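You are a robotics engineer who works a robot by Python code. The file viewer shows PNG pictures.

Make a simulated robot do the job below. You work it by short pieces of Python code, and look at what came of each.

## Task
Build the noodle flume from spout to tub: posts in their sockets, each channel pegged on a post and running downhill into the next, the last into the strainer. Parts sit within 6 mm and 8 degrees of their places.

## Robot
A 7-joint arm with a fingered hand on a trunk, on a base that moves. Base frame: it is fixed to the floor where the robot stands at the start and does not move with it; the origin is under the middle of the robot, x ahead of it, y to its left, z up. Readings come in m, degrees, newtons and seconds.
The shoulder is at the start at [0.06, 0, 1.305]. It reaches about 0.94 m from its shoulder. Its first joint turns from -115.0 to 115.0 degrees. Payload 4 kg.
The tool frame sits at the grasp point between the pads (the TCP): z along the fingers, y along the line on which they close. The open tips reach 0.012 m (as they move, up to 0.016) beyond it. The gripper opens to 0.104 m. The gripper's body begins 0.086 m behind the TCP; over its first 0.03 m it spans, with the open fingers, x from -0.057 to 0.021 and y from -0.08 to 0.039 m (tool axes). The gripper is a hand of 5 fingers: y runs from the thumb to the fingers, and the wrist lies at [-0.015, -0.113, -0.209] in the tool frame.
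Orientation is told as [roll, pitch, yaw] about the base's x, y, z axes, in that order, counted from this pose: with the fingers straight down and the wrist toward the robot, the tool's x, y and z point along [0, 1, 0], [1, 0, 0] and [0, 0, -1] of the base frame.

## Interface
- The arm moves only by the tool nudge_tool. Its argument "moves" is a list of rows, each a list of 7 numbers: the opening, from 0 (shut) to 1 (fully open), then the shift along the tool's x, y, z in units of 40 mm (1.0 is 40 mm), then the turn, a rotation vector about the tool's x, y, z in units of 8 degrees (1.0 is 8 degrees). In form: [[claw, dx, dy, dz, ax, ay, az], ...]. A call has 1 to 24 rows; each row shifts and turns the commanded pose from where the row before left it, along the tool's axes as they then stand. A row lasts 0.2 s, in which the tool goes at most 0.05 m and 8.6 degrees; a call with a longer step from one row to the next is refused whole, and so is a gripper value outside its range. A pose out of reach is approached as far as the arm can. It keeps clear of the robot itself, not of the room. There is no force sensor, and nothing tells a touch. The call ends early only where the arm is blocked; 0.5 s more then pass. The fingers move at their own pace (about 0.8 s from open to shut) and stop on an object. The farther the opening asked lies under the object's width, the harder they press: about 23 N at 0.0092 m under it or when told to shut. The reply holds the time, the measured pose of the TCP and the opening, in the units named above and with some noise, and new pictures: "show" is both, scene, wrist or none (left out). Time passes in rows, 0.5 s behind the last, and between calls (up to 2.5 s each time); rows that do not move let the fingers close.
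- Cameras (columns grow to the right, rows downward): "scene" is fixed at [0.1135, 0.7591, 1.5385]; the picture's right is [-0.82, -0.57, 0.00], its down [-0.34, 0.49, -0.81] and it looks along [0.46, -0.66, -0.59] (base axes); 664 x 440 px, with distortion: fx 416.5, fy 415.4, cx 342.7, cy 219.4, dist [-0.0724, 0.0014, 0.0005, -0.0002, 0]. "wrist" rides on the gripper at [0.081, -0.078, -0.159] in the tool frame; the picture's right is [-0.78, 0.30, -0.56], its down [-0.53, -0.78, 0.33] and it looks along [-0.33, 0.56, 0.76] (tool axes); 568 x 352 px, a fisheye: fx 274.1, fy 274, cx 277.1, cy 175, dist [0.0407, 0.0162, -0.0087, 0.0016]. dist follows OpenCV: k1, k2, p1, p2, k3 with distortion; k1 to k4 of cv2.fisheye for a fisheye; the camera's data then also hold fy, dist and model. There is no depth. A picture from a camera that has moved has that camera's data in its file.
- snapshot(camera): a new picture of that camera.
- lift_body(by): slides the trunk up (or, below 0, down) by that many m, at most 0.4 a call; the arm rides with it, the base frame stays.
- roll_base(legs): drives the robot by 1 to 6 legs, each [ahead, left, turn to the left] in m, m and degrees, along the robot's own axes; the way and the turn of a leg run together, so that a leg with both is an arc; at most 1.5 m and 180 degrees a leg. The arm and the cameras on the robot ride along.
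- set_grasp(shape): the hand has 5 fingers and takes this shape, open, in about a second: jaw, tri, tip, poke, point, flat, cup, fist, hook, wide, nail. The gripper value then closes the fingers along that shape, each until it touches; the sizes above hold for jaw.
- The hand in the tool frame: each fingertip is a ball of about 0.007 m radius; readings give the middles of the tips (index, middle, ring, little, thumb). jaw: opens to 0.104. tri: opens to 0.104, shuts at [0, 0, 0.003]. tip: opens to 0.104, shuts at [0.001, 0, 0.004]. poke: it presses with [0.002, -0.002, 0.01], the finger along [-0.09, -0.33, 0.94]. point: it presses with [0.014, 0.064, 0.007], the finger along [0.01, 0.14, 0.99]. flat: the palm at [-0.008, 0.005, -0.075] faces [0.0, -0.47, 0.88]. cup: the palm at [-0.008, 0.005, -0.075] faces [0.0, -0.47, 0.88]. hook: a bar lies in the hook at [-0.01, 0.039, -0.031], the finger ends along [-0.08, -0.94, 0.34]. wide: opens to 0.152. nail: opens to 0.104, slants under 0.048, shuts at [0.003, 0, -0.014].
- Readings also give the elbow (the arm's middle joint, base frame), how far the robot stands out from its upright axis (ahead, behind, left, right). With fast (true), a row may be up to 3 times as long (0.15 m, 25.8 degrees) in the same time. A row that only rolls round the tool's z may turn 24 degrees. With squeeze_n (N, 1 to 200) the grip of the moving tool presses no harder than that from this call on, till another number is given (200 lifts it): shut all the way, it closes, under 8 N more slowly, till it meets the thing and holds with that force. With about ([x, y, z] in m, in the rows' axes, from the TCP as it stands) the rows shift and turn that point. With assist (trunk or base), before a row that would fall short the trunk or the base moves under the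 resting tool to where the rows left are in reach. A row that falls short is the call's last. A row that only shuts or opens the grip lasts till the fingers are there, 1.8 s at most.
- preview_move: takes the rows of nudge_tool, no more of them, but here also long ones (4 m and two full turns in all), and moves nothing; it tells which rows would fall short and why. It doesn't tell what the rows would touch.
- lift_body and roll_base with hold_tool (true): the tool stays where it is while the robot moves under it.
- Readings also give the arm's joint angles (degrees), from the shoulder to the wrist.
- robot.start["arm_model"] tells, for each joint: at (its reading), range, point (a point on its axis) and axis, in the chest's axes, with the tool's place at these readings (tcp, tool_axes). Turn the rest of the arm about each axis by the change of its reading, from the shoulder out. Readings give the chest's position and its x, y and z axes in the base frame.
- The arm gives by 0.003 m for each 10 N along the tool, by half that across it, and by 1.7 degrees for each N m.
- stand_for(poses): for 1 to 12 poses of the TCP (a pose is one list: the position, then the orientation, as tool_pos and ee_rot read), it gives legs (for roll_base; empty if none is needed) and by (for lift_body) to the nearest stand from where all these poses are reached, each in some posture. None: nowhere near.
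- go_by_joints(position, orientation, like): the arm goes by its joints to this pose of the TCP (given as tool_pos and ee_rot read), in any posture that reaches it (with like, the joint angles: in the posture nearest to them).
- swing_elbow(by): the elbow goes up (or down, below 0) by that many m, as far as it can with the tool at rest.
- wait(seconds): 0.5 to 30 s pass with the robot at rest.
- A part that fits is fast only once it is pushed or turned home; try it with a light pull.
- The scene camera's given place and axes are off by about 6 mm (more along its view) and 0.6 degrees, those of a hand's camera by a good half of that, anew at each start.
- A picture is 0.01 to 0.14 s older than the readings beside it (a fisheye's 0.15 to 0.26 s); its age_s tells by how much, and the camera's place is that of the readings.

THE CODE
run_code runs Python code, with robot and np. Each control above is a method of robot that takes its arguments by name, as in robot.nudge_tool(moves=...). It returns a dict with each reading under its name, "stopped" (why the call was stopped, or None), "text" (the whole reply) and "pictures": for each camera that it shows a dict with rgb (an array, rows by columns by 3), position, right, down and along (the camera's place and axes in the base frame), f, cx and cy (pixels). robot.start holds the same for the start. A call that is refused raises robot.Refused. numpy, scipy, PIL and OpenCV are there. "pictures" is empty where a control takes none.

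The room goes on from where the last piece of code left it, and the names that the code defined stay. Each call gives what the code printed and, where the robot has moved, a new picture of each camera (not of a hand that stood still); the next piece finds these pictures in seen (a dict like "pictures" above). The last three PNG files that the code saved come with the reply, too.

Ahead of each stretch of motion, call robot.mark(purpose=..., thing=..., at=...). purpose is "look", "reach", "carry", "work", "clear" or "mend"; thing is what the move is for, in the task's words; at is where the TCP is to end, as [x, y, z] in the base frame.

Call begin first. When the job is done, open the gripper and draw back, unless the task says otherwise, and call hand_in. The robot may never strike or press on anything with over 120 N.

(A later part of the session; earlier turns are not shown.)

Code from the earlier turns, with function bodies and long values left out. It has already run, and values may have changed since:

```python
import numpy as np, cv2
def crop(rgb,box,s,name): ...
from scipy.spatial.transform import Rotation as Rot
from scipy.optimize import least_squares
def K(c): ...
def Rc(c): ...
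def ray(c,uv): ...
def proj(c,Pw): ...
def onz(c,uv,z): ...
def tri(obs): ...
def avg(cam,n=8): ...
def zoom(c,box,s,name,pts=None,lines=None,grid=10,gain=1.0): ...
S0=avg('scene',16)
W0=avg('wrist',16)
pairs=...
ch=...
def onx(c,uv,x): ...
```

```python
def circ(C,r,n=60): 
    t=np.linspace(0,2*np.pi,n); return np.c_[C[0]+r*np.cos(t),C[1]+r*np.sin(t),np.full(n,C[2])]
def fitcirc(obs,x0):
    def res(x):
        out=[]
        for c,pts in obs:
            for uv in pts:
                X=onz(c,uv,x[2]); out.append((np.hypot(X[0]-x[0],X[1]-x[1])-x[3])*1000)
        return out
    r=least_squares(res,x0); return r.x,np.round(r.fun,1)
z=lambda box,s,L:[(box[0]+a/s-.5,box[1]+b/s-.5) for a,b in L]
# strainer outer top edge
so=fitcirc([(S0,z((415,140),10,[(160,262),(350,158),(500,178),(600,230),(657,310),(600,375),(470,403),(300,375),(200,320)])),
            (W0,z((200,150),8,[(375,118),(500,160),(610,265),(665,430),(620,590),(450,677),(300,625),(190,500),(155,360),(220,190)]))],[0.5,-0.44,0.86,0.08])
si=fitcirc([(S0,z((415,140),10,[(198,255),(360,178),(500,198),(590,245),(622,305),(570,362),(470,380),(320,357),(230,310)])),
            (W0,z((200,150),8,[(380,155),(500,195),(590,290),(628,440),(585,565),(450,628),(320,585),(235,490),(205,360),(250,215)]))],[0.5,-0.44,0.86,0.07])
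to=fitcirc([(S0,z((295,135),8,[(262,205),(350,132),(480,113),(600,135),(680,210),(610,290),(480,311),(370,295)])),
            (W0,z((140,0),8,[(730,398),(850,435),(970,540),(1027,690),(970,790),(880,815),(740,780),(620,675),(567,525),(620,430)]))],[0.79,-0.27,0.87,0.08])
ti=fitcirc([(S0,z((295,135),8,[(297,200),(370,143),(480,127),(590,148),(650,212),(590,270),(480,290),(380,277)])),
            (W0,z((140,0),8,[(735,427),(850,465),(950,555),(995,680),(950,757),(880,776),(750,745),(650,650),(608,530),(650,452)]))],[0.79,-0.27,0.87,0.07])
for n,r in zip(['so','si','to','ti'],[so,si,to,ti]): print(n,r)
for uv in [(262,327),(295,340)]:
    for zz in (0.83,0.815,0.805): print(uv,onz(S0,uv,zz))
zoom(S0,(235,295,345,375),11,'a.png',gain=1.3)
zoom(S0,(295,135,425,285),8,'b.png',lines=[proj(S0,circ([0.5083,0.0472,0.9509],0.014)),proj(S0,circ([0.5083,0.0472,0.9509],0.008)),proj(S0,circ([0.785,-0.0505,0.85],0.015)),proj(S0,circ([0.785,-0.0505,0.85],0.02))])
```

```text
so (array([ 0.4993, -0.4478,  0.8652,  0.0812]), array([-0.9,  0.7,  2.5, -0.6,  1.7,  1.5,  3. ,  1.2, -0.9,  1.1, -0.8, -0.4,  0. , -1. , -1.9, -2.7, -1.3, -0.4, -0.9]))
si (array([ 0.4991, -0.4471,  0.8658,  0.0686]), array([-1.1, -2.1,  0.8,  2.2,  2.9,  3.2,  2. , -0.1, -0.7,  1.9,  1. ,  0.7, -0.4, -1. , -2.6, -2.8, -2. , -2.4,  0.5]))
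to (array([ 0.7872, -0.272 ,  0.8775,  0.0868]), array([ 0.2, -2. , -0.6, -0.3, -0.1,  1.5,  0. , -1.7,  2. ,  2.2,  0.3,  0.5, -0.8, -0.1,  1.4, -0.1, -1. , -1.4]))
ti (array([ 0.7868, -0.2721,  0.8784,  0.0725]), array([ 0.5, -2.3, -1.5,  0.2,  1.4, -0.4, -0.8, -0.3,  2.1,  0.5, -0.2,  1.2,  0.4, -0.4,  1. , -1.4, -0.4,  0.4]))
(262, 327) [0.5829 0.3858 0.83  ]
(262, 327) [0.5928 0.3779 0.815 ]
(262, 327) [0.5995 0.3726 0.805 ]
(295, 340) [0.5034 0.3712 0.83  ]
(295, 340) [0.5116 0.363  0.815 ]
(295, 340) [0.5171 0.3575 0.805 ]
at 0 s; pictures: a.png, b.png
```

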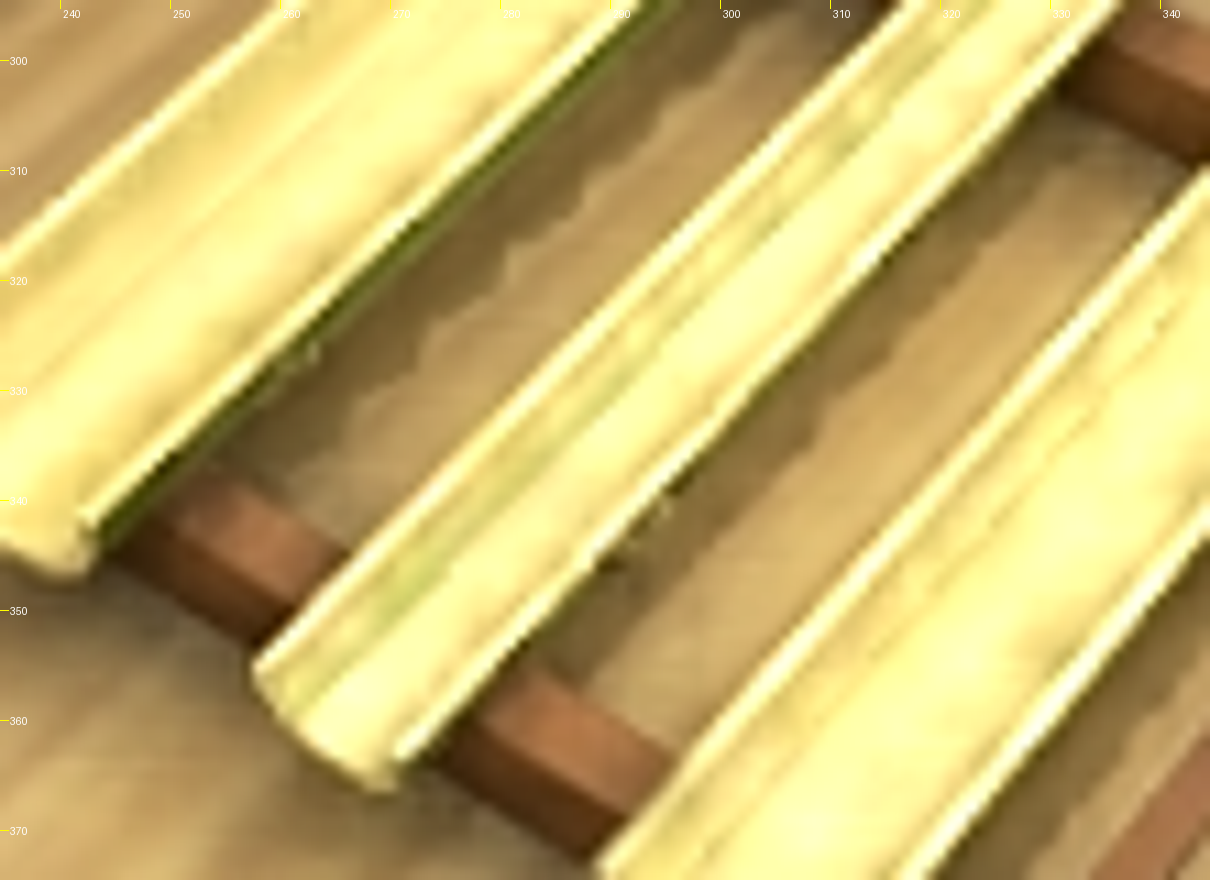

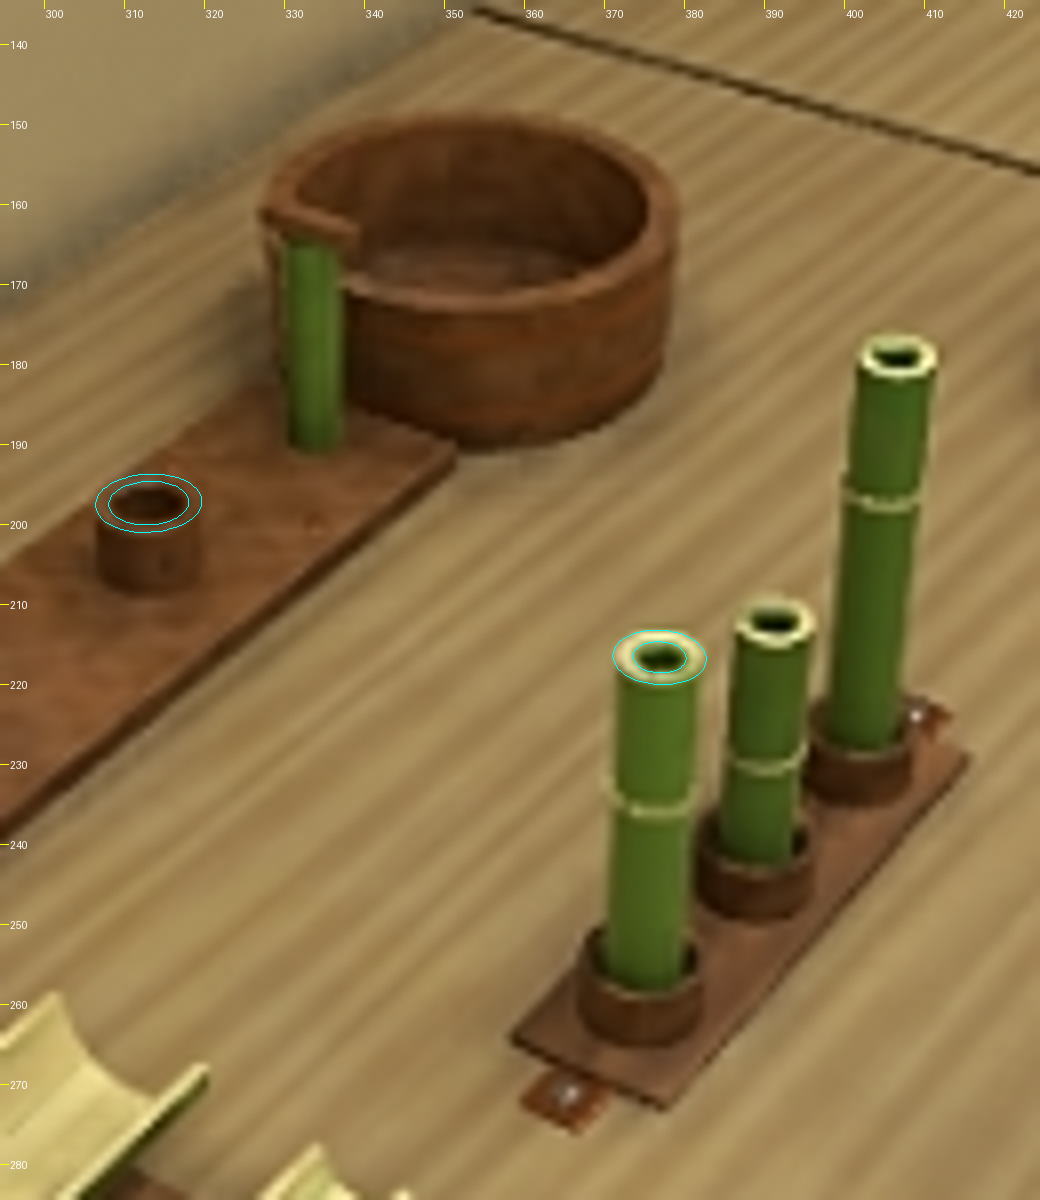

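```python
R0=np.array([[0,1,0],[1,0,0],[0,0,-1.]]).T
def Rrpy(rpy): return Rot.from_euler('xyz',rpy,degrees=True).as_matrix()@R0
def rpyR(R): return Rot.from_matrix(R@R0.T).as_euler('xyz',degrees=True)
poses=[[0.51,-0.102,0.96,0,0,0],[0.778,0.383,1.03,0,0,10],[0.778,0.383,0.96,0,0,10],[0.785,-0.05,0.91,0,0,0],[0.424,-0.447,0.86,0,0,0],[0.712,-0.272,0.89,0,0,0],
 [0.428,0.37,0.85,0,0,0],[0.597,0.37,0.85,0,0,0],[0.778,0.383,1.06,8,0,0],[0.778,0.383,1.01,8,0,0],[0.782,0.166,0.98,8,0,0],[0.785,-0.05,0.95,8,0,0]]
print(robot.stand_for(poses=poses))
AM=robot.start['arm_model']
def fk(q):
    T=np.eye(4); pts=[]
    for i in range(7):
        a=np.array(AM['axis'][i]);a/=np.linalg.norm(a);p=np.array(AM['point'][i])
        pts.append((T@np.r_[p,1])[:3])
        Ri=Rot.from_rotvec(a*np.radians(q[i]-AM['at'][i])).as_matrix(); Ti=np.eye(4);Ti[:3,:3]=Ri;Ti[:3,3]=p-Ri@p; T=T@Ti
    return (T@np.r_[AM['tcp'],1])[:3],T[:3,:3]@np.array(AM['tool_axes']).T,np.array(pts)
for b in [(0,0,1.305),(0.08,0.05,1.305),(0.10,0.08,1.305),(0.12,0.05,1.305),(0.10,0.05,1.25)]:
    out=[]
    for p in poses:
        w=np.array(p[:3])+Rrpy(p[3:])@np.array([-0.015,-0.113,-0.209]); out.append(np.linalg.norm(w-np.array([b[0]+0.06,b[1],b[2]])))
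    print(b,np.round(out,3))
_,_,pts=fk(AM['at']); print(np.linalg.norm(pts[3]-pts[1]),np.linalg.norm(pts[5]-pts[3]))
print('base front',onz(S0,(513,378),0.25),onz(S0,(513,378),0.3),onz(S0,(458,388),0.3))
print(tri([(S0,(513.5,392.5)),(W0,(73.5,300.3))]))
```

```text
{'stopped': None, 'text': 'legs: [[0.15, 0.075, 0.0]]\nby: -0.1', 'legs': [[0.15, 0.075, 0.0]], 'by': -0.1, 'pictures': {}}
(0, 0, 1.305) [0.382 0.705 0.715 0.643 0.576 0.644 0.502 0.605 0.695 0.699 0.633 0.637]
(0.08, 0.05, 1.305) [0.335 0.611 0.623 0.575 0.589 0.606 0.429 0.521 0.601 0.606 0.547 0.571]
(0.1, 0.08, 1.305) [0.337 0.58  0.592 0.564 0.61  0.608 0.4   0.491 0.569 0.575 0.525 0.561]
(0.12, 0.05, 1.305) [0.306 0.577 0.589 0.538 0.579 0.576 0.414 0.496 0.566 0.572 0.509 0.534]
(0.1, 0.05, 1.25) [0.301 0.591 0.596 0.541 0.564 0.574 0.392 0.484 0.582 0.583 0.518 0.54 ]
0.3500522960930266 0.3500677648684609
base front [ 0.0906 -0.2495  0.25  ] [ 0.0915 -0.2104  0.3   ] [ 0.2322 -0.0725  0.3   ]
(array([ 0.0758, -0.189 ,  0.2568]), [array([-1.2, -0.4]), array([-0.4,  1. ])])
at 0 s; pictures: scene, wrist
```

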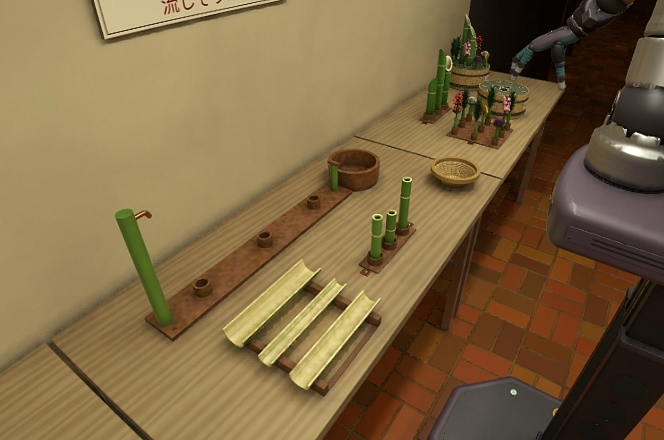

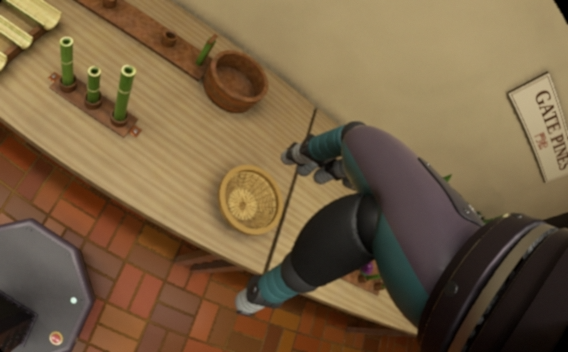

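```python
from scipy.spatial.transform import Slerp
CMD={'p':np.array(robot.start['tool_pos']),'R':Rrpy(robot.start['ee_rot']),'g':1.0}
LAST={}
def show(r):
    LAST.update(r)
    print('t',r['time'],'stopped',r['stopped'],'pos',r['tool_pos'],'rot',r['ee_rot'],'w',r['gripper_width'],'| cmd',np.round(CMD['p'],4),np.round(rpyR(CMD['R']),2))
    print('  q',r['joint angles'],'elbow',r['elbow'],'chest',r['chest position'])
def plan(wps,vmax=0.04,wmax=7.0,blend=0.04,v0=0.012,vend=0.008,acc=0.012):
    """wps: list of (pos, rpy or None, grip or None[, vmax on the leg]); returns list of poses (p,R,g) with rounded corners"""
    Pn=[CMD['p'].copy()];Rn=[CMD['R'].copy()];Gn=[CMD['g']];Vn=[]
    for w in wps:
        Pn.append(np.array(w[0],float)); 
        Rn.append(Rn[-1] if w[1] is None else (np.array(w[1]) if np.ndim(w[1])==2 else Rrpy(w[1])))
        Gn.append(Gn[-1] if w[2] is None else w[2]); Vn.append(w[3] if len(w)>3 else vmax)
    Pn=np.array(Pn); n=len(Pn)-1
    Ls=np.array([max(np.linalg.norm(Pn[i+1]-Pn[i]),np.degrees(Rot.from_matrix(Rn[i].T@Rn[i+1]).magnitude())/wmax*vmax,1e-4) for i in range(n)])
    S=np.r_[0,np.cumsum(Ls)]; sl=Slerp(S,Rot.from_matrix(np.array(Rn)))
    lin=lambda s:np.array([np.interp(s,S,Pn[:,k]) for k in range(3)])
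    def pos(s):
        for i in range(1,n):
            b=min(blend,Ls[i-1]*0.5,Ls[i]*0.5)
            if abs(s-S[i])<b:
                u=(s-S[i]+b)/(2*b); return (1-u)**2*lin(S[i]-b)+2*u*(1-u)*Pn[i]+u*u*lin(S[i]+b)
        return lin(s)
    ss=np.linspace(0,S[-1],800); ds=ss[1]
    v=np.array([Vn[min(np.searchsorted(S,s,side='right')-1,n-1)] for s in ss]); v[0]=min(v[0],v0); v[-1]=min(v[-1],vend)
    for i in range(1,len(v)): v[i]=min(v[i],np.sqrt(v[i-1]**2+2*acc*ds))
    for i in range(len(v)-2,-1,-1): v[i]=min(v[i],np.sqrt(v[i+1]**2+2*acc*ds))
    t=np.r_[0,np.cumsum(ds/((v[1:]+v[:-1])/2))]; N=max(1,int(np.ceil(t[-1])))
    out=[]
    for k in range(1,N+1):
        s=min(np.interp(t[-1]*k/N,t,ss),S[-1]); out.append((pos(s),sl(s).as_matrix(),float(np.interp(s,S,Gn))))
    return out
def rows(poses):
    p,R=CMD['p'],CMD['R']; out=[]
    for q,Q,g in poses:
        out.append([float(np.clip(g,0,1))]+list(map(float,R.T@(q-p)/0.04))+list(map(float,Rot.from_matrix(R.T@Q).as_rotvec(degrees=True)/8))); p,R=q,Q
    return out
def run(poses,**kw):
    for i in range(0,len(poses),24):
        ch_=poses[i:i+24]; r=robot.nudge_tool(moves=rows(ch_),**kw)
        CMD['p'],CMD['R'],CMD['g']=ch_[-1][0].copy(),ch_[-1][1].copy(),ch_[-1][2]
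        show(r)
        if r['stopped']: print(r['text']); break
    return r
def prev(poses): 
    print(len(poses),'rows:',robot.preview_move(moves=rows(poses[:24]))['text'])
def grip(g,n=1,**kw): return run([(CMD['p'],CMD['R'],g)]*n,**kw)
robot.mark(purpose='reach',thing='tall post',at=[0.510,-0.103,0.963])
r=robot.roll_base(legs=[[0.08,0.05,0]]); print(r['text'])
r=robot.set_grasp(shape='tri'); print(r['text'])
CMD['p']=np.array(r['tool_pos']); CMD['R']=Rrpy(r['ee_rot'])
pl=plan([([0.510,-0.100,1.09],[0,0,0],0.6),([0.510,-0.100,1.02],None,0.6)],blend=0.06)
prev(pl)
```

```text
time: 1.6
tool_pos: [0.3796, -0.2892, 1.216]
ee_rot: [0.1, 0.1, 0.1]
gripper_width: 0.1038
shape: jaw
fingertips: [[0.0063, 0.0579, 0.0024], [-0.0109, 0.0591, 0.0036], [-0.0274, 0.0588, -0.0003], [-0.0426, 0.0567, -0.0187], [0.0003, -0.0584, 0.0019]]
joint angles: [87.8, 17.4, 19.8, 111.3, 41.4, 46.2, -97.3]
elbow: [0.1455, -0.0531, 1.6398]
trunk travel left (down, up): [-0.885, 0.105]
robot x, y, heading: [0.0813, 0.0508, 0.0]
stands out: [0.374, 0.276, 0.276, 0.406]
chest position: [0.0793, 0.0499, 1.3055]
chest axes: [[1.0, 0.0023, -0.0007], [-0.0023, 1.0, 0.0003], [0.0007, -0.0003, 1.0]]
time: 2.5
tool_pos: [0.3791, -0.2894, 1.2161]
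ee_rot: [0.0, 0.0, 0.1]
gripper_width: 0.1021
shape: tri
fingertips: [[0.0081, 0.0582, 0.0028], [-0.009, 0.0592, 0.0038], [-0.0253, -0.0079, -0.0502], [-0.0373, -0.0087, -0.0565], [0.0003, -0.0584, 0.0019]]
joint angles: [87.9, 17.4, 19.8, 111.3, 41.4, 46.2, -97.3]
elbow: [0.1455, -0.0531, 1.6398]
trunk travel left (down, up): [-0.885, 0.105]
robot x, y, heading: [0.0816, 0.0509, 0.0]
stands out: [0.374, 0.276, 0.276, 0.406]
chest position: [0.0791, 0.0498, 1.3055]
chest axes: [[1.0, 0.0022, -0.0003], [-0.0022, 1.0, 0.0005], [0.0003, -0.0005, 1.0]]
11 rows: every row is in reach
fingertips at the last pose, as now bent (base frame): [[0.567, -0.091, 1.018], [0.568, -0.108, 1.017], [0.501, -0.124, 1.072], [0.5, -0.136, 1.077], [0.45, -0.099, 1.019]]
at 2 s; pictures: scene, wrist
```

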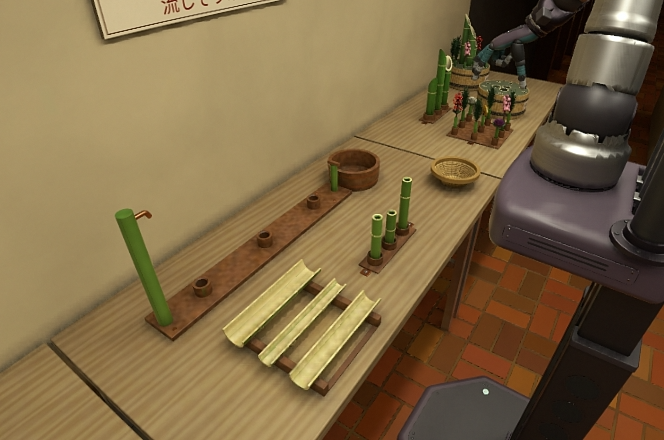

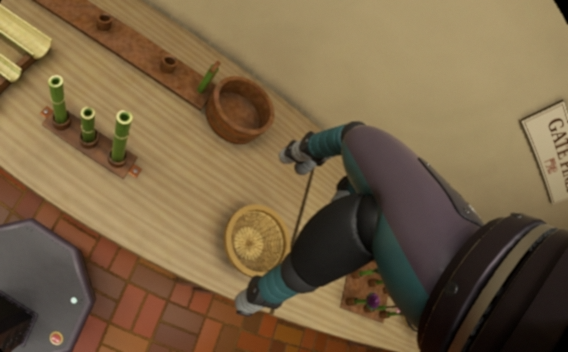

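```python
W1=avg('wrist',10)
r=run(pl)
W2=avg('wrist',10); S2=avg('scene',8)
print(r['fingertips'])
zoom(W2,(0,0,568,352),2,'a.png',grid=20)
```

```text
t 6.1 stopped None pos [0.5081, -0.098, 1.0195] rot [0.1, 0.3, 0.1] w 0.0623 | cmd [ 0.51 -0.1   1.02] [0. 0. 0.]
  q [84.3, 64.9, 57.9, 127.1, 45.2, -26.7, -106.3] elbow [0.1715, -0.2644, 1.4543] chest [0.0809, 0.0496, 1.3044]
[[0.0084, 0.0381, 0.0031], [-0.009, 0.0379, 0.0039], [-0.0253, -0.0072, -0.0546], [-0.0361, -0.0079, -0.0615], [-0.0003, -0.0392, 0.0031]]
at 6 s; pictures: scene, wrist, a.png
```

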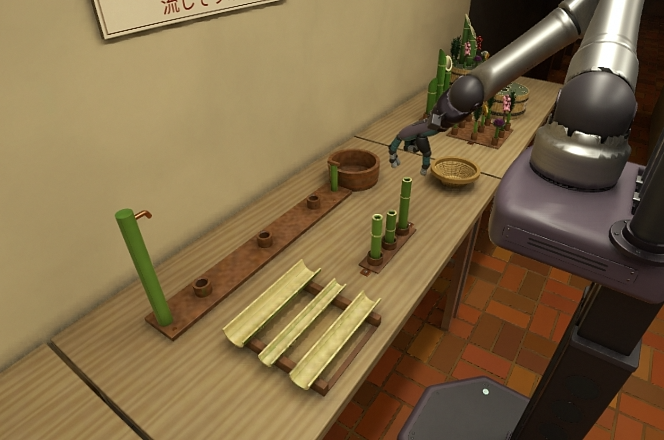

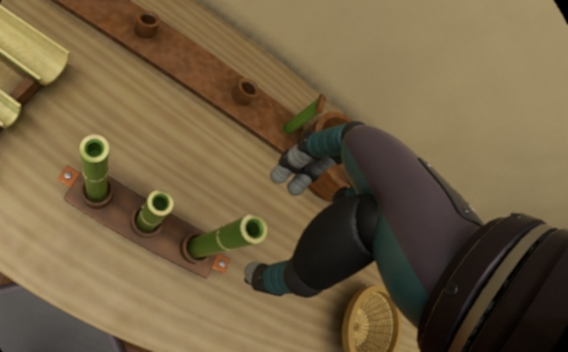

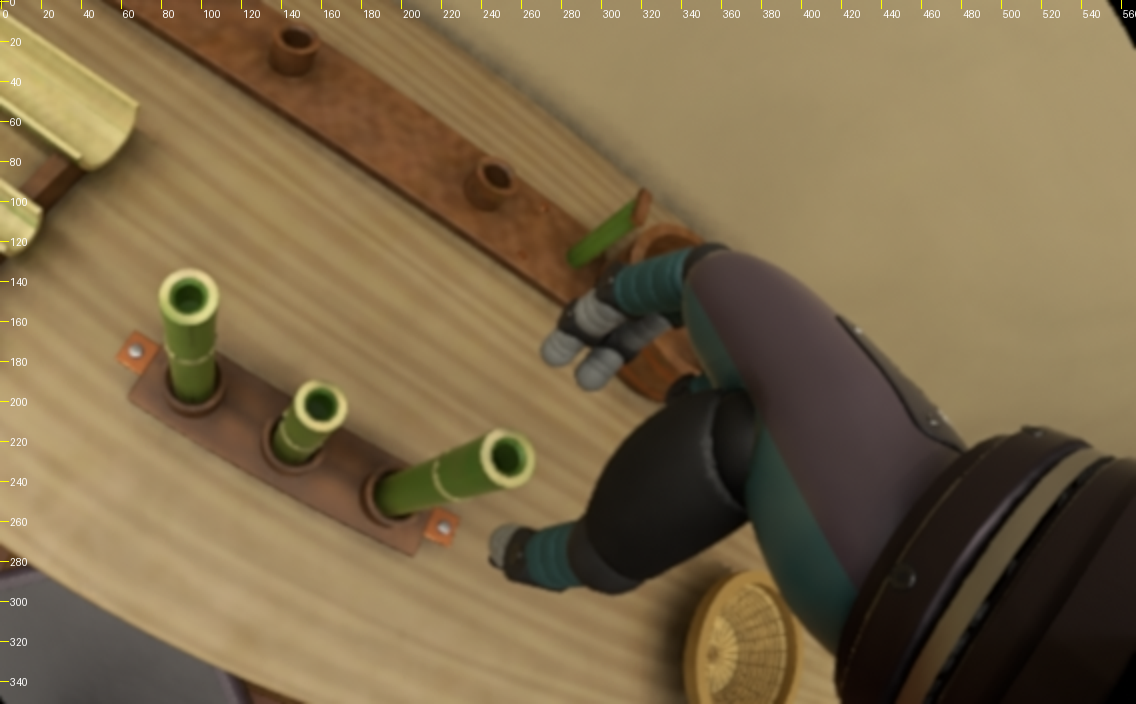

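```python
s=robot.snapshot(camera='wrist'); print(s.keys(), s['text'])
for i in range(4):
    s=robot.snapshot(camera='wrist')['pictures']['wrist']; print(s['position'],s['along'],s['age_s'])
zoom(W2,(50,120,280,290),5,'a.png')
zoom(W2,(0,0,330,135),4,'b.png')
zoom(W1,(0,0,230,190),5,'c.png')
```

```text
dict_keys(['stopped', 'text', 'taken', 'pictures']) taken
[ 0.4306 -0.0166  1.1779] [ 0.5534 -0.332  -0.7639] 0.213
[ 0.4306 -0.0166  1.1779] [ 0.5534 -0.332  -0.7639] 0.213
[ 0.4306 -0.0166  1.1779] [ 0.5534 -0.332  -0.7639] 0.213
[ 0.4306 -0.0166  1.1779] [ 0.5534 -0.332  -0.7639] 0.213
at 6 s; pictures: a.png, b.png, c.png
```

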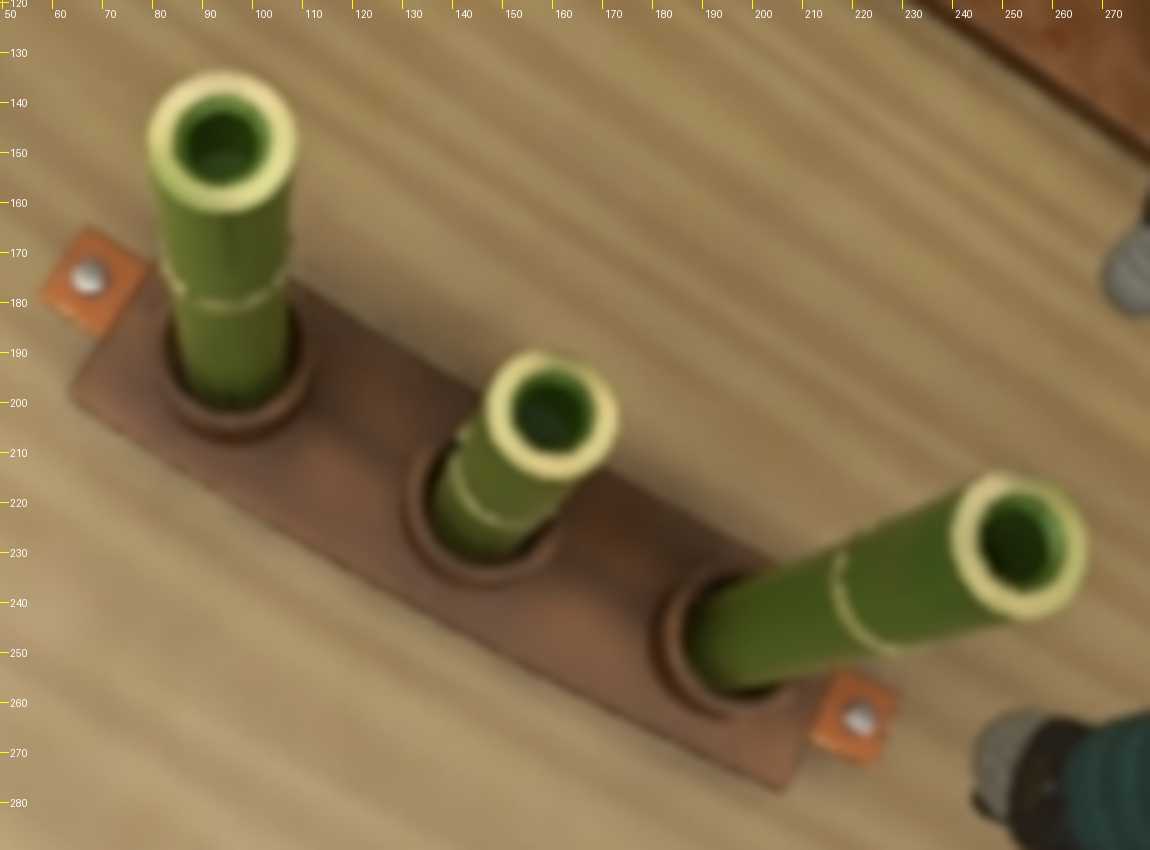

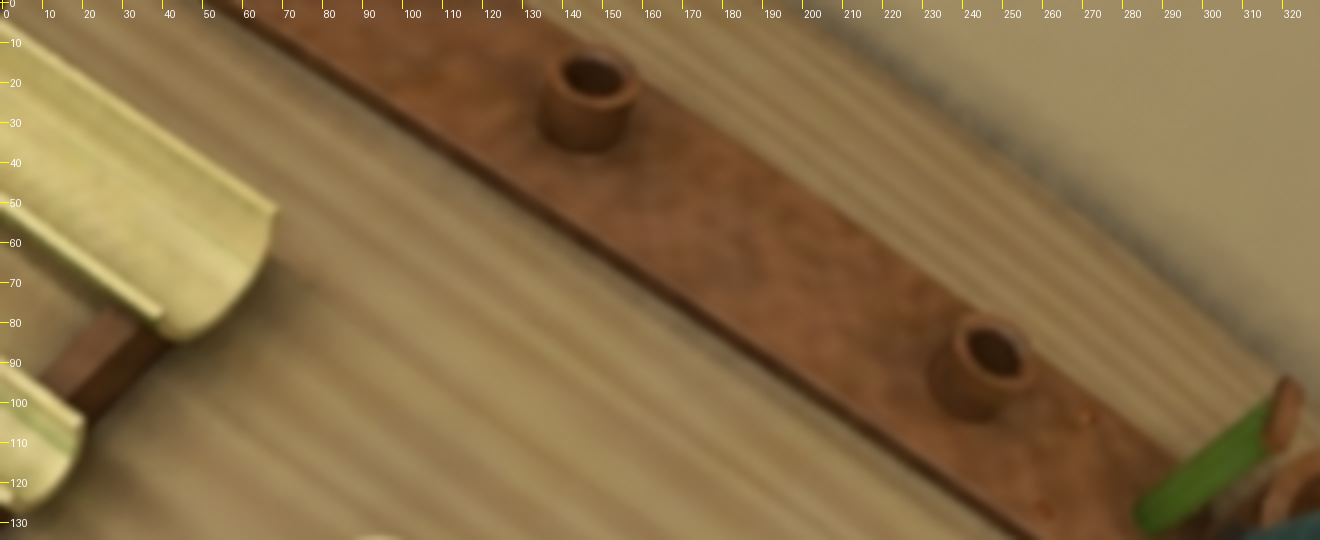

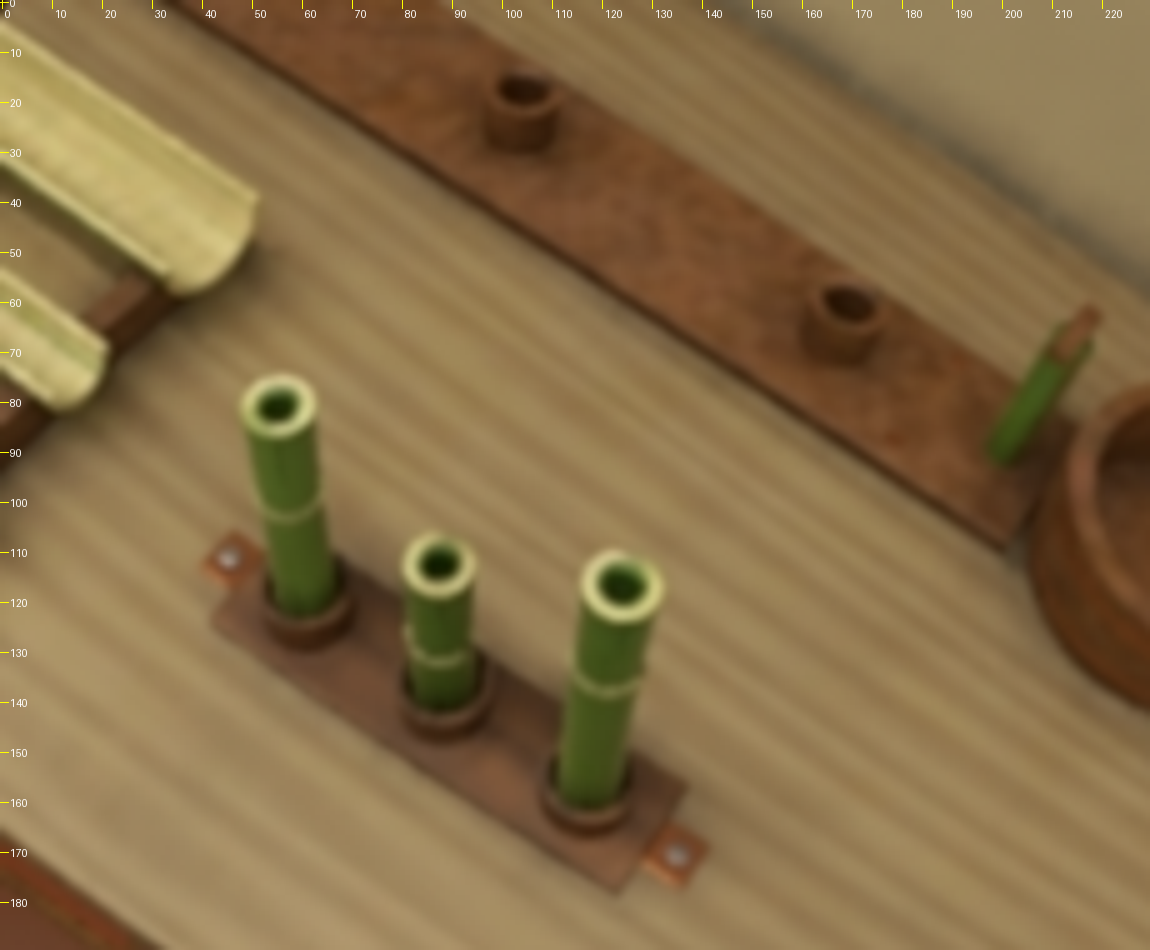

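```python
# nominal mount
_p0=np.array(robot.start['tool_pos']);_R0=Rrpy(robot.start['ee_rot'])
MR=_R0.T@Rc(W0); Mp=_R0.T@(W0['position']-_p0); print(Mp,MR.T)
def toolof(c):
    R=Rc(c)@MR.T; return np.array(c['position'])-R@Mp,R
print(toolof(W2)[0],rpyR(toolof(W2)[1]))
VIEWS={'S':S0,'W0':W0,'W1':W1,'W2':W2}
OBS=[]
for k,(a,b) in pairs.items():
    if k in('tub','strainer','rest'): continue
    sg=0.7 if k.startswith(('ch','board','rackc')) else 0.35
    OBS+= [(k,'S',a,sg),(k,'W0',b,sg)]
OBS+=[('sock2','S',(263.7,234.3),.35),('sock1','S',(201.0,282.2),.35)]
def add(view,box,s,d,sg=0.4):
    for k,(a,b) in d.items(): OBS.append((k,view,(box[0]+a/s-.5,box[1]+b/s-.5),sg*(2 if k.startswith(('ch','board','rackc')) else 1)))
add('W2',(50,120),5,{'postM':(222,142),'postS':(552,415),'postL':(1019,546),'screw1':(89,277),'screw2':(859,718),'rackc1':(68,396),'rackc2':(783,792)})
add('W2',(0,0),4,{'sock2':(592,76),'sock3':(994,352),'chWfar':(276,209),'chNfar':(82,419)})
add('W1',(0,0),5,{'postM':(279,406),'postS':(439,565),'postL':(622,586),'screw1':(229,559),'screw2':(677,856),'rackc1':(210,623),'rackc2':(620,893),'sock2':(524,89),'sock3':(850,303),'chWfar':(257,197),'chNfar':(108,346),'boardc':(1006,543)})
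KNOWN=[] # (view, world point, uv, sigma)
def corr(c,d,e=None):
    c=dict(c); R=Rc(c); p=np.array(c['position'])+R@d[:3]; R=R@Rot.from_rotvec(d[3:]).as_matrix()
    if e is not None: p=p+e[:3]; R=Rot.from_rotvec(e[3:]).as_matrix()@R
    c['position']=p;c['right'],c['down'],c['along']=R.T; return c
CAL={'S':np.zeros(6),'W':np.zeros(6)}; PT={}; VE={}
def BA(verbose=True):
    names=sorted({o[0] for o in OBS if sum(1 for q in OBS if q[0]==o[0])>1}); wv=[v for v in VIEWS if v!='S']
    X0=[PT[n] if n in PT else tri([(VIEWS[o[1]],o[2]) for o in OBS if o[0]==n])[0] for n in names]
    x0=np.r_[CAL['S'],CAL['W'],np.zeros(6*len(wv)),np.ravel(X0)]
    byv={v:[o for o in OBS if o[1]==v and o[0] in names] for v in VIEWS}
    def un(x):
        cams={'S':corr(S0,x[:6])}
        for i,v in enumerate(wv): cams[v]=corr(VIEWS[v],x[6:12],x[12+6*i:18+6*i])
        return cams,dict(zip(names,x[12+6*len(wv):].reshape(-1,3)))
    def res(x):
        cams,X=un(x); out=[x[:3]/[.005,.005,.008],x[3:6]/np.radians(.5),x[6:9]/.003,x[9:12]/np.radians(.3)]
        for i in range(len(wv)): out+=[x[12+6*i:15+6*i]/.0007,x[15+6*i:18+6*i]/np.radians(.1)]
        for v,L in byv.items():
            if L: out.append(((proj(cams[v],[X[o[0]] for o in L])-np.array([o[2] for o in L]))/np.array([o[3] for o in L])[:,None]).ravel())
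        for v,Xw,uv,sg in KNOWN: out.append((proj(cams[v],Xw)[0]-uv)/sg)
        return np.concatenate(out)
    r=least_squares(res,x0,x_scale=0.001,loss='soft_l1',f_scale=2); cams,X=un(r.x)
    CAL['S']=r.x[:6];CAL['W']=r.x[6:12];PT.update(X)
    for i,v in enumerate(wv): VE[v]=r.x[12+6*i:18+6*i]
    sd=np.sqrt(np.diag(np.linalg.inv(r.jac.T@r.jac)))
    if verbose:
        print('cost',r.cost,'n',len(r.fun),'S',r.x[:3]*1000,np.degrees(r.x[3:6]),'W',r.x[6:9]*1000,np.degrees(r.x[9:12]),'sdW',sd[6:9]*1000)
        for i,n in enumerate(names): print(n,X[n],np.round(sd[12+6*len(wv)+3*i:][:3]*1000,1),'maxres',np.round(max(np.abs(proj(cams[o[1]],X[n])[0]-o[2]).max() for o in OBS if o[0]==n),1))
        for v,Xw,uv,sg in KNOWN: print(' known',v,np.round(proj(cams[v],Xw)[0]-uv,1))
    return cams
def cal(c): return corr(c,CAL['W'] if c['model']=='fisheye' else CAL['S'])
cams=BA()
p,R=toolof(W2); tips=p+np.array(LAST['fingertips'])@R.T
def ball(c,X,r):
    d=X-c['position'];d/=np.linalg.norm(d);a=np.cross(d,[0,0,1.]);a/=np.linalg.norm(a);b=np.cross(d,a);t=np.linspace(0,2*np.pi,40)
    return proj(c,X+r*(np.outer(np.cos(t),a)+np.outer(np.sin(t),b)))
zoom(W2,(225,130,345,300),6,'a.png',lines=[ball(cal(W2),t,0.007) for t in tips],pts=proj(cal(W2),tips))
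zoom(S2,(375,105,465,195),10,'b.png',lines=[ball(cal(S2),t,0.007) for t in tips])
```

```text
[ 0.0812 -0.078  -0.1589] [[-0.7766  0.2974 -0.5553]
 [-0.535  -0.7769  0.3321]
 [-0.3326  0.555   0.7624]]
[ 0.5083 -0.0978  1.0188] [-0.0436  0.1768  0.1255]
cost 4.966082032500101 n 126 S [-0.0303  1.3313  1.3645] [-0.0505 -0.291   0.0712] W [ 0.3756 -0.1591 -0.3043] [-0.1129  0.0939  0.204 ] sdW [2.854  2.8049 2.8761]
boardc [ 0.7482 -0.1898  0.8118] [4.7 3.8 4.9] maxres 0.4
chMfar [0.4594 0.1919 0.8509] [3.5 3.5 3.9] maxres 0.3
chNfar [0.5386 0.1936 0.846 ] [3.4 3.4 3.8] maxres 0.4
chWfar [0.6347 0.1964 0.8582] [3.6 3.5 3.9] maxres 0.1
postL [ 0.5153 -0.1015  0.9781] [3.2 3.2 3.2] maxres 0.2
postM [0.5133 0.0487 0.9469] [3.1 3.1 3.3] maxres 0.2
postS [ 0.5141 -0.0264  0.9161] [3.2 3.2 3.3] maxres 0.1
rackc1 [0.4834 0.082  0.8034] [3.5 3.4 3.9] maxres 0.2
rackc2 [ 0.4876 -0.136   0.8026] [3.7 3.5 4.1] maxres 0.5
screw1 [0.5118 0.0958 0.8038] [3.4 3.3 3.7] maxres 0.3
screw2 [ 0.5162 -0.1483  0.8027] [3.6 3.4 3.7] maxres 0.3
sock2 [0.7907 0.1665 0.8434] [4.  3.5 4. ] maxres 0.2
sock3 [ 0.7941 -0.0511  0.8437] [4.1 3.5 4.1] maxres 0.2
at 6 s; pictures: a.png, b.png
```

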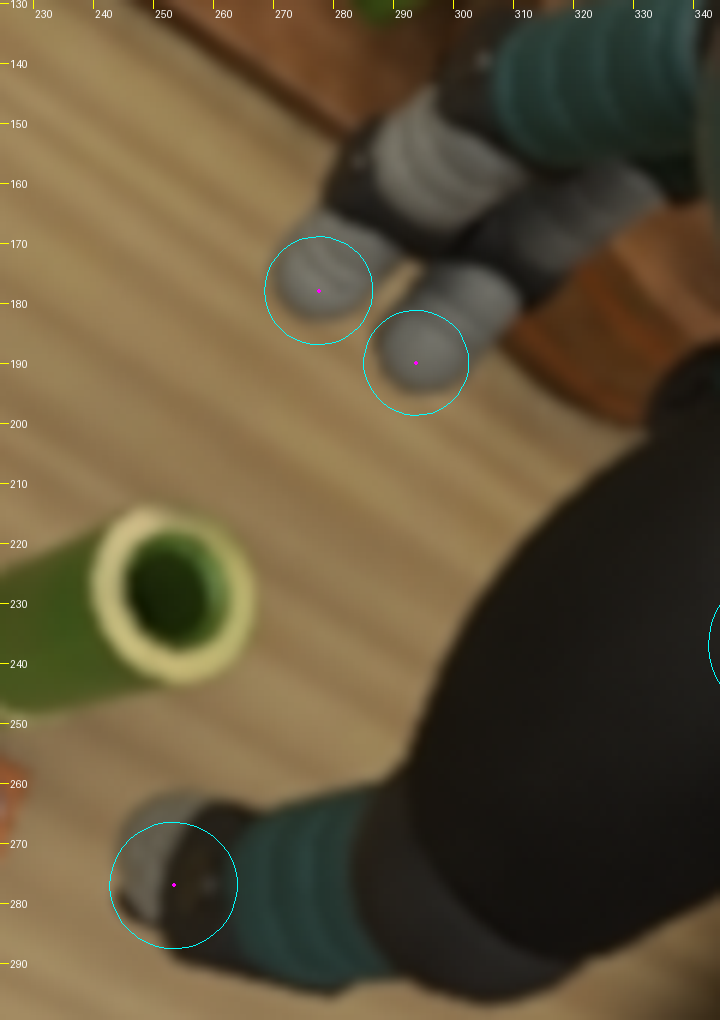

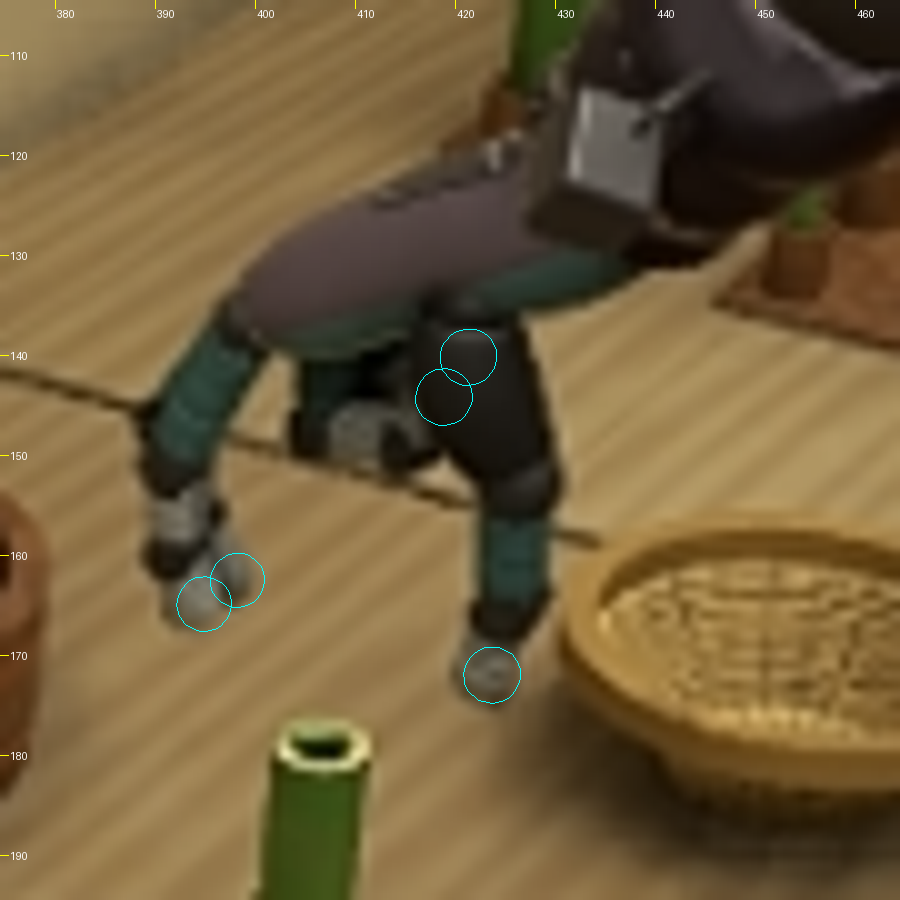

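```python
KNOWN+=[('W2',tips[0],np.array((278.3,174.2)),0.7),('W2',tips[1],np.array((295.1,186.3)),0.7),('W2',tips[4],np.array((253.8,272.0)),1.2),
        ('S',tips[0],np.array((393.4,164.4)),0.5),('S',tips[4],np.array((422.7,171.4)),0.5)]
cams=BA()
zoom(W2,(225,130,345,300),6,'a.png',lines=[ball(cal(W2),t,0.007) for t in tips]+[proj(cams['W2'],circ(PT['postL'],r_)) for r_ in (0.012,0.0075)],pts=proj(cal(W2),tips))
```

```text
cost 6.322904941567464 n 136 S [1.0635 1.9079 2.0627] [-0.0819 -0.1884  0.082 ] W [ 0.0363  2.162  -0.9744] [-0.196   0.0391  0.2083] sdW [1.0748 1.1185 1.6301]
boardc [ 0.7446 -0.1906  0.8112] [3.  1.8 3.4] maxres 0.4
chMfar [0.4566 0.1912 0.8505] [1.8 2.  2.8] maxres 0.3
chNfar [0.5356 0.1927 0.8456] [1.6 1.8 2.6] maxres 0.4
chWfar [0.6317 0.1954 0.8576] [1.9 1.8 2.6] maxres 0.1
postL [ 0.5124 -0.1022  0.9774] [0.9 0.8 1.4] maxres 0.1
postM [0.5105 0.0479 0.9463] [1.  1.  1.6] maxres 0.1
postS [ 0.5112 -0.0271  0.9155] [1.  0.9 1.6] maxres 0.1
rackc1 [0.4804 0.0813 0.8029] [1.4 1.5 2.7] maxres 0.3
rackc2 [ 0.4844 -0.1367  0.8021] [1.5 1.4 2.6] maxres 0.5
screw1 [0.5088 0.095  0.8033] [1.3 1.3 2.2] maxres 0.3
screw2 [ 0.513  -0.149   0.8021] [1.3 1.2 2. ] maxres 0.3
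sock2 [0.7874 0.1654 0.8428] [2.3 1.6 2.5] maxres 0.2
sock3 [ 0.7906 -0.052   0.843 ] [2.1 1.2 2.3] maxres 0.2
 known W2 [ 0.2 -0.1]
 known W2 [-0.4 -0.1]
 known W2 [0.7 0.5]
 known S [0.4 0. ]
 known S [-0.1  0.1]
at 6 s; pictures: a.png
```

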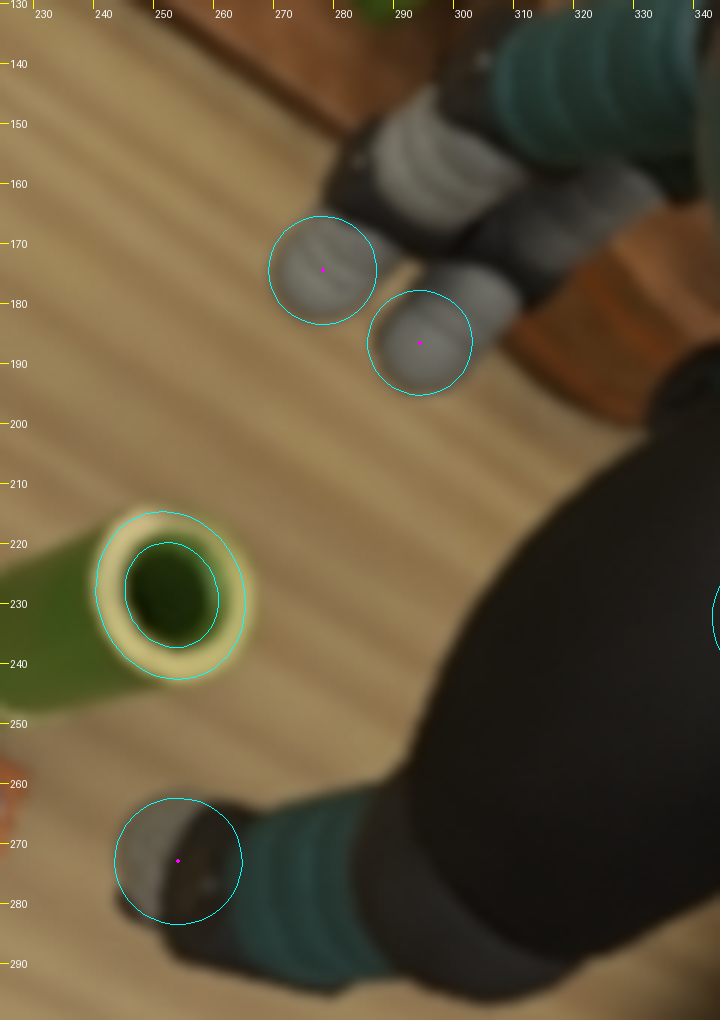

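```python
def rebase(c=None):
    p=np.array(LAST['tool_pos']);R=Rrpy(LAST['ee_rot'])
    if c is not None:
        p2,R2=toolof(c); p=(p+p2)/2; R=Slerp([0,1],Rot.from_matrix([R,R2]))(0.5).as_matrix()
    print('rebase by',np.round((p-CMD['p'])*1000,1),np.round(Rot.from_matrix(R@CMD['R'].T).as_rotvec(degrees=True),2))
    CMD['p'],CMD['R']=p,R
rebase(W2)
pl=plan([([0.5114,-0.102,0.99],[0,0,0],0.5),([0.5114,-0.102,0.957],None,0.45)],vmax=0.02,vend=0.005)
r=run(pl+[(pl[-1][0],pl[-1][1],0.0)]); print(r['fingertips'])
W3=avg('wrist',6); S3=avg('scene',6)
zoom(W3,(150,130,370,320),5,'a.png')
zoom(S3,(360,140,450,250),9,'b.png')
```

```text
rebase by [-1.8  2.1 -0.8] [0.03 0.24 0.11]
t 8.9 stopped None pos [0.5128, -0.1048, 0.9588] rot [0.0, -0.4, 0.2] w 0.0197 | cmd [ 0.5114 -0.102   0.957 ] [0. 0. 0.]
  q [84.0, 77.7, 53.4, 122.6, 32.9, -30.4, -105.1] elbow [0.1803, -0.2906, 1.3805] chest [0.081, 0.0495, 1.3045]
[[0.0093, 0.0168, 0.0038], [-0.0088, 0.0119, 0.0028], [-0.0243, -0.0062, -0.0577], [-0.0357, -0.0084, -0.0642], [0.0006, -0.0159, 0.0023]]
at 9 s; pictures: scene, wrist, a.png, b.png
```

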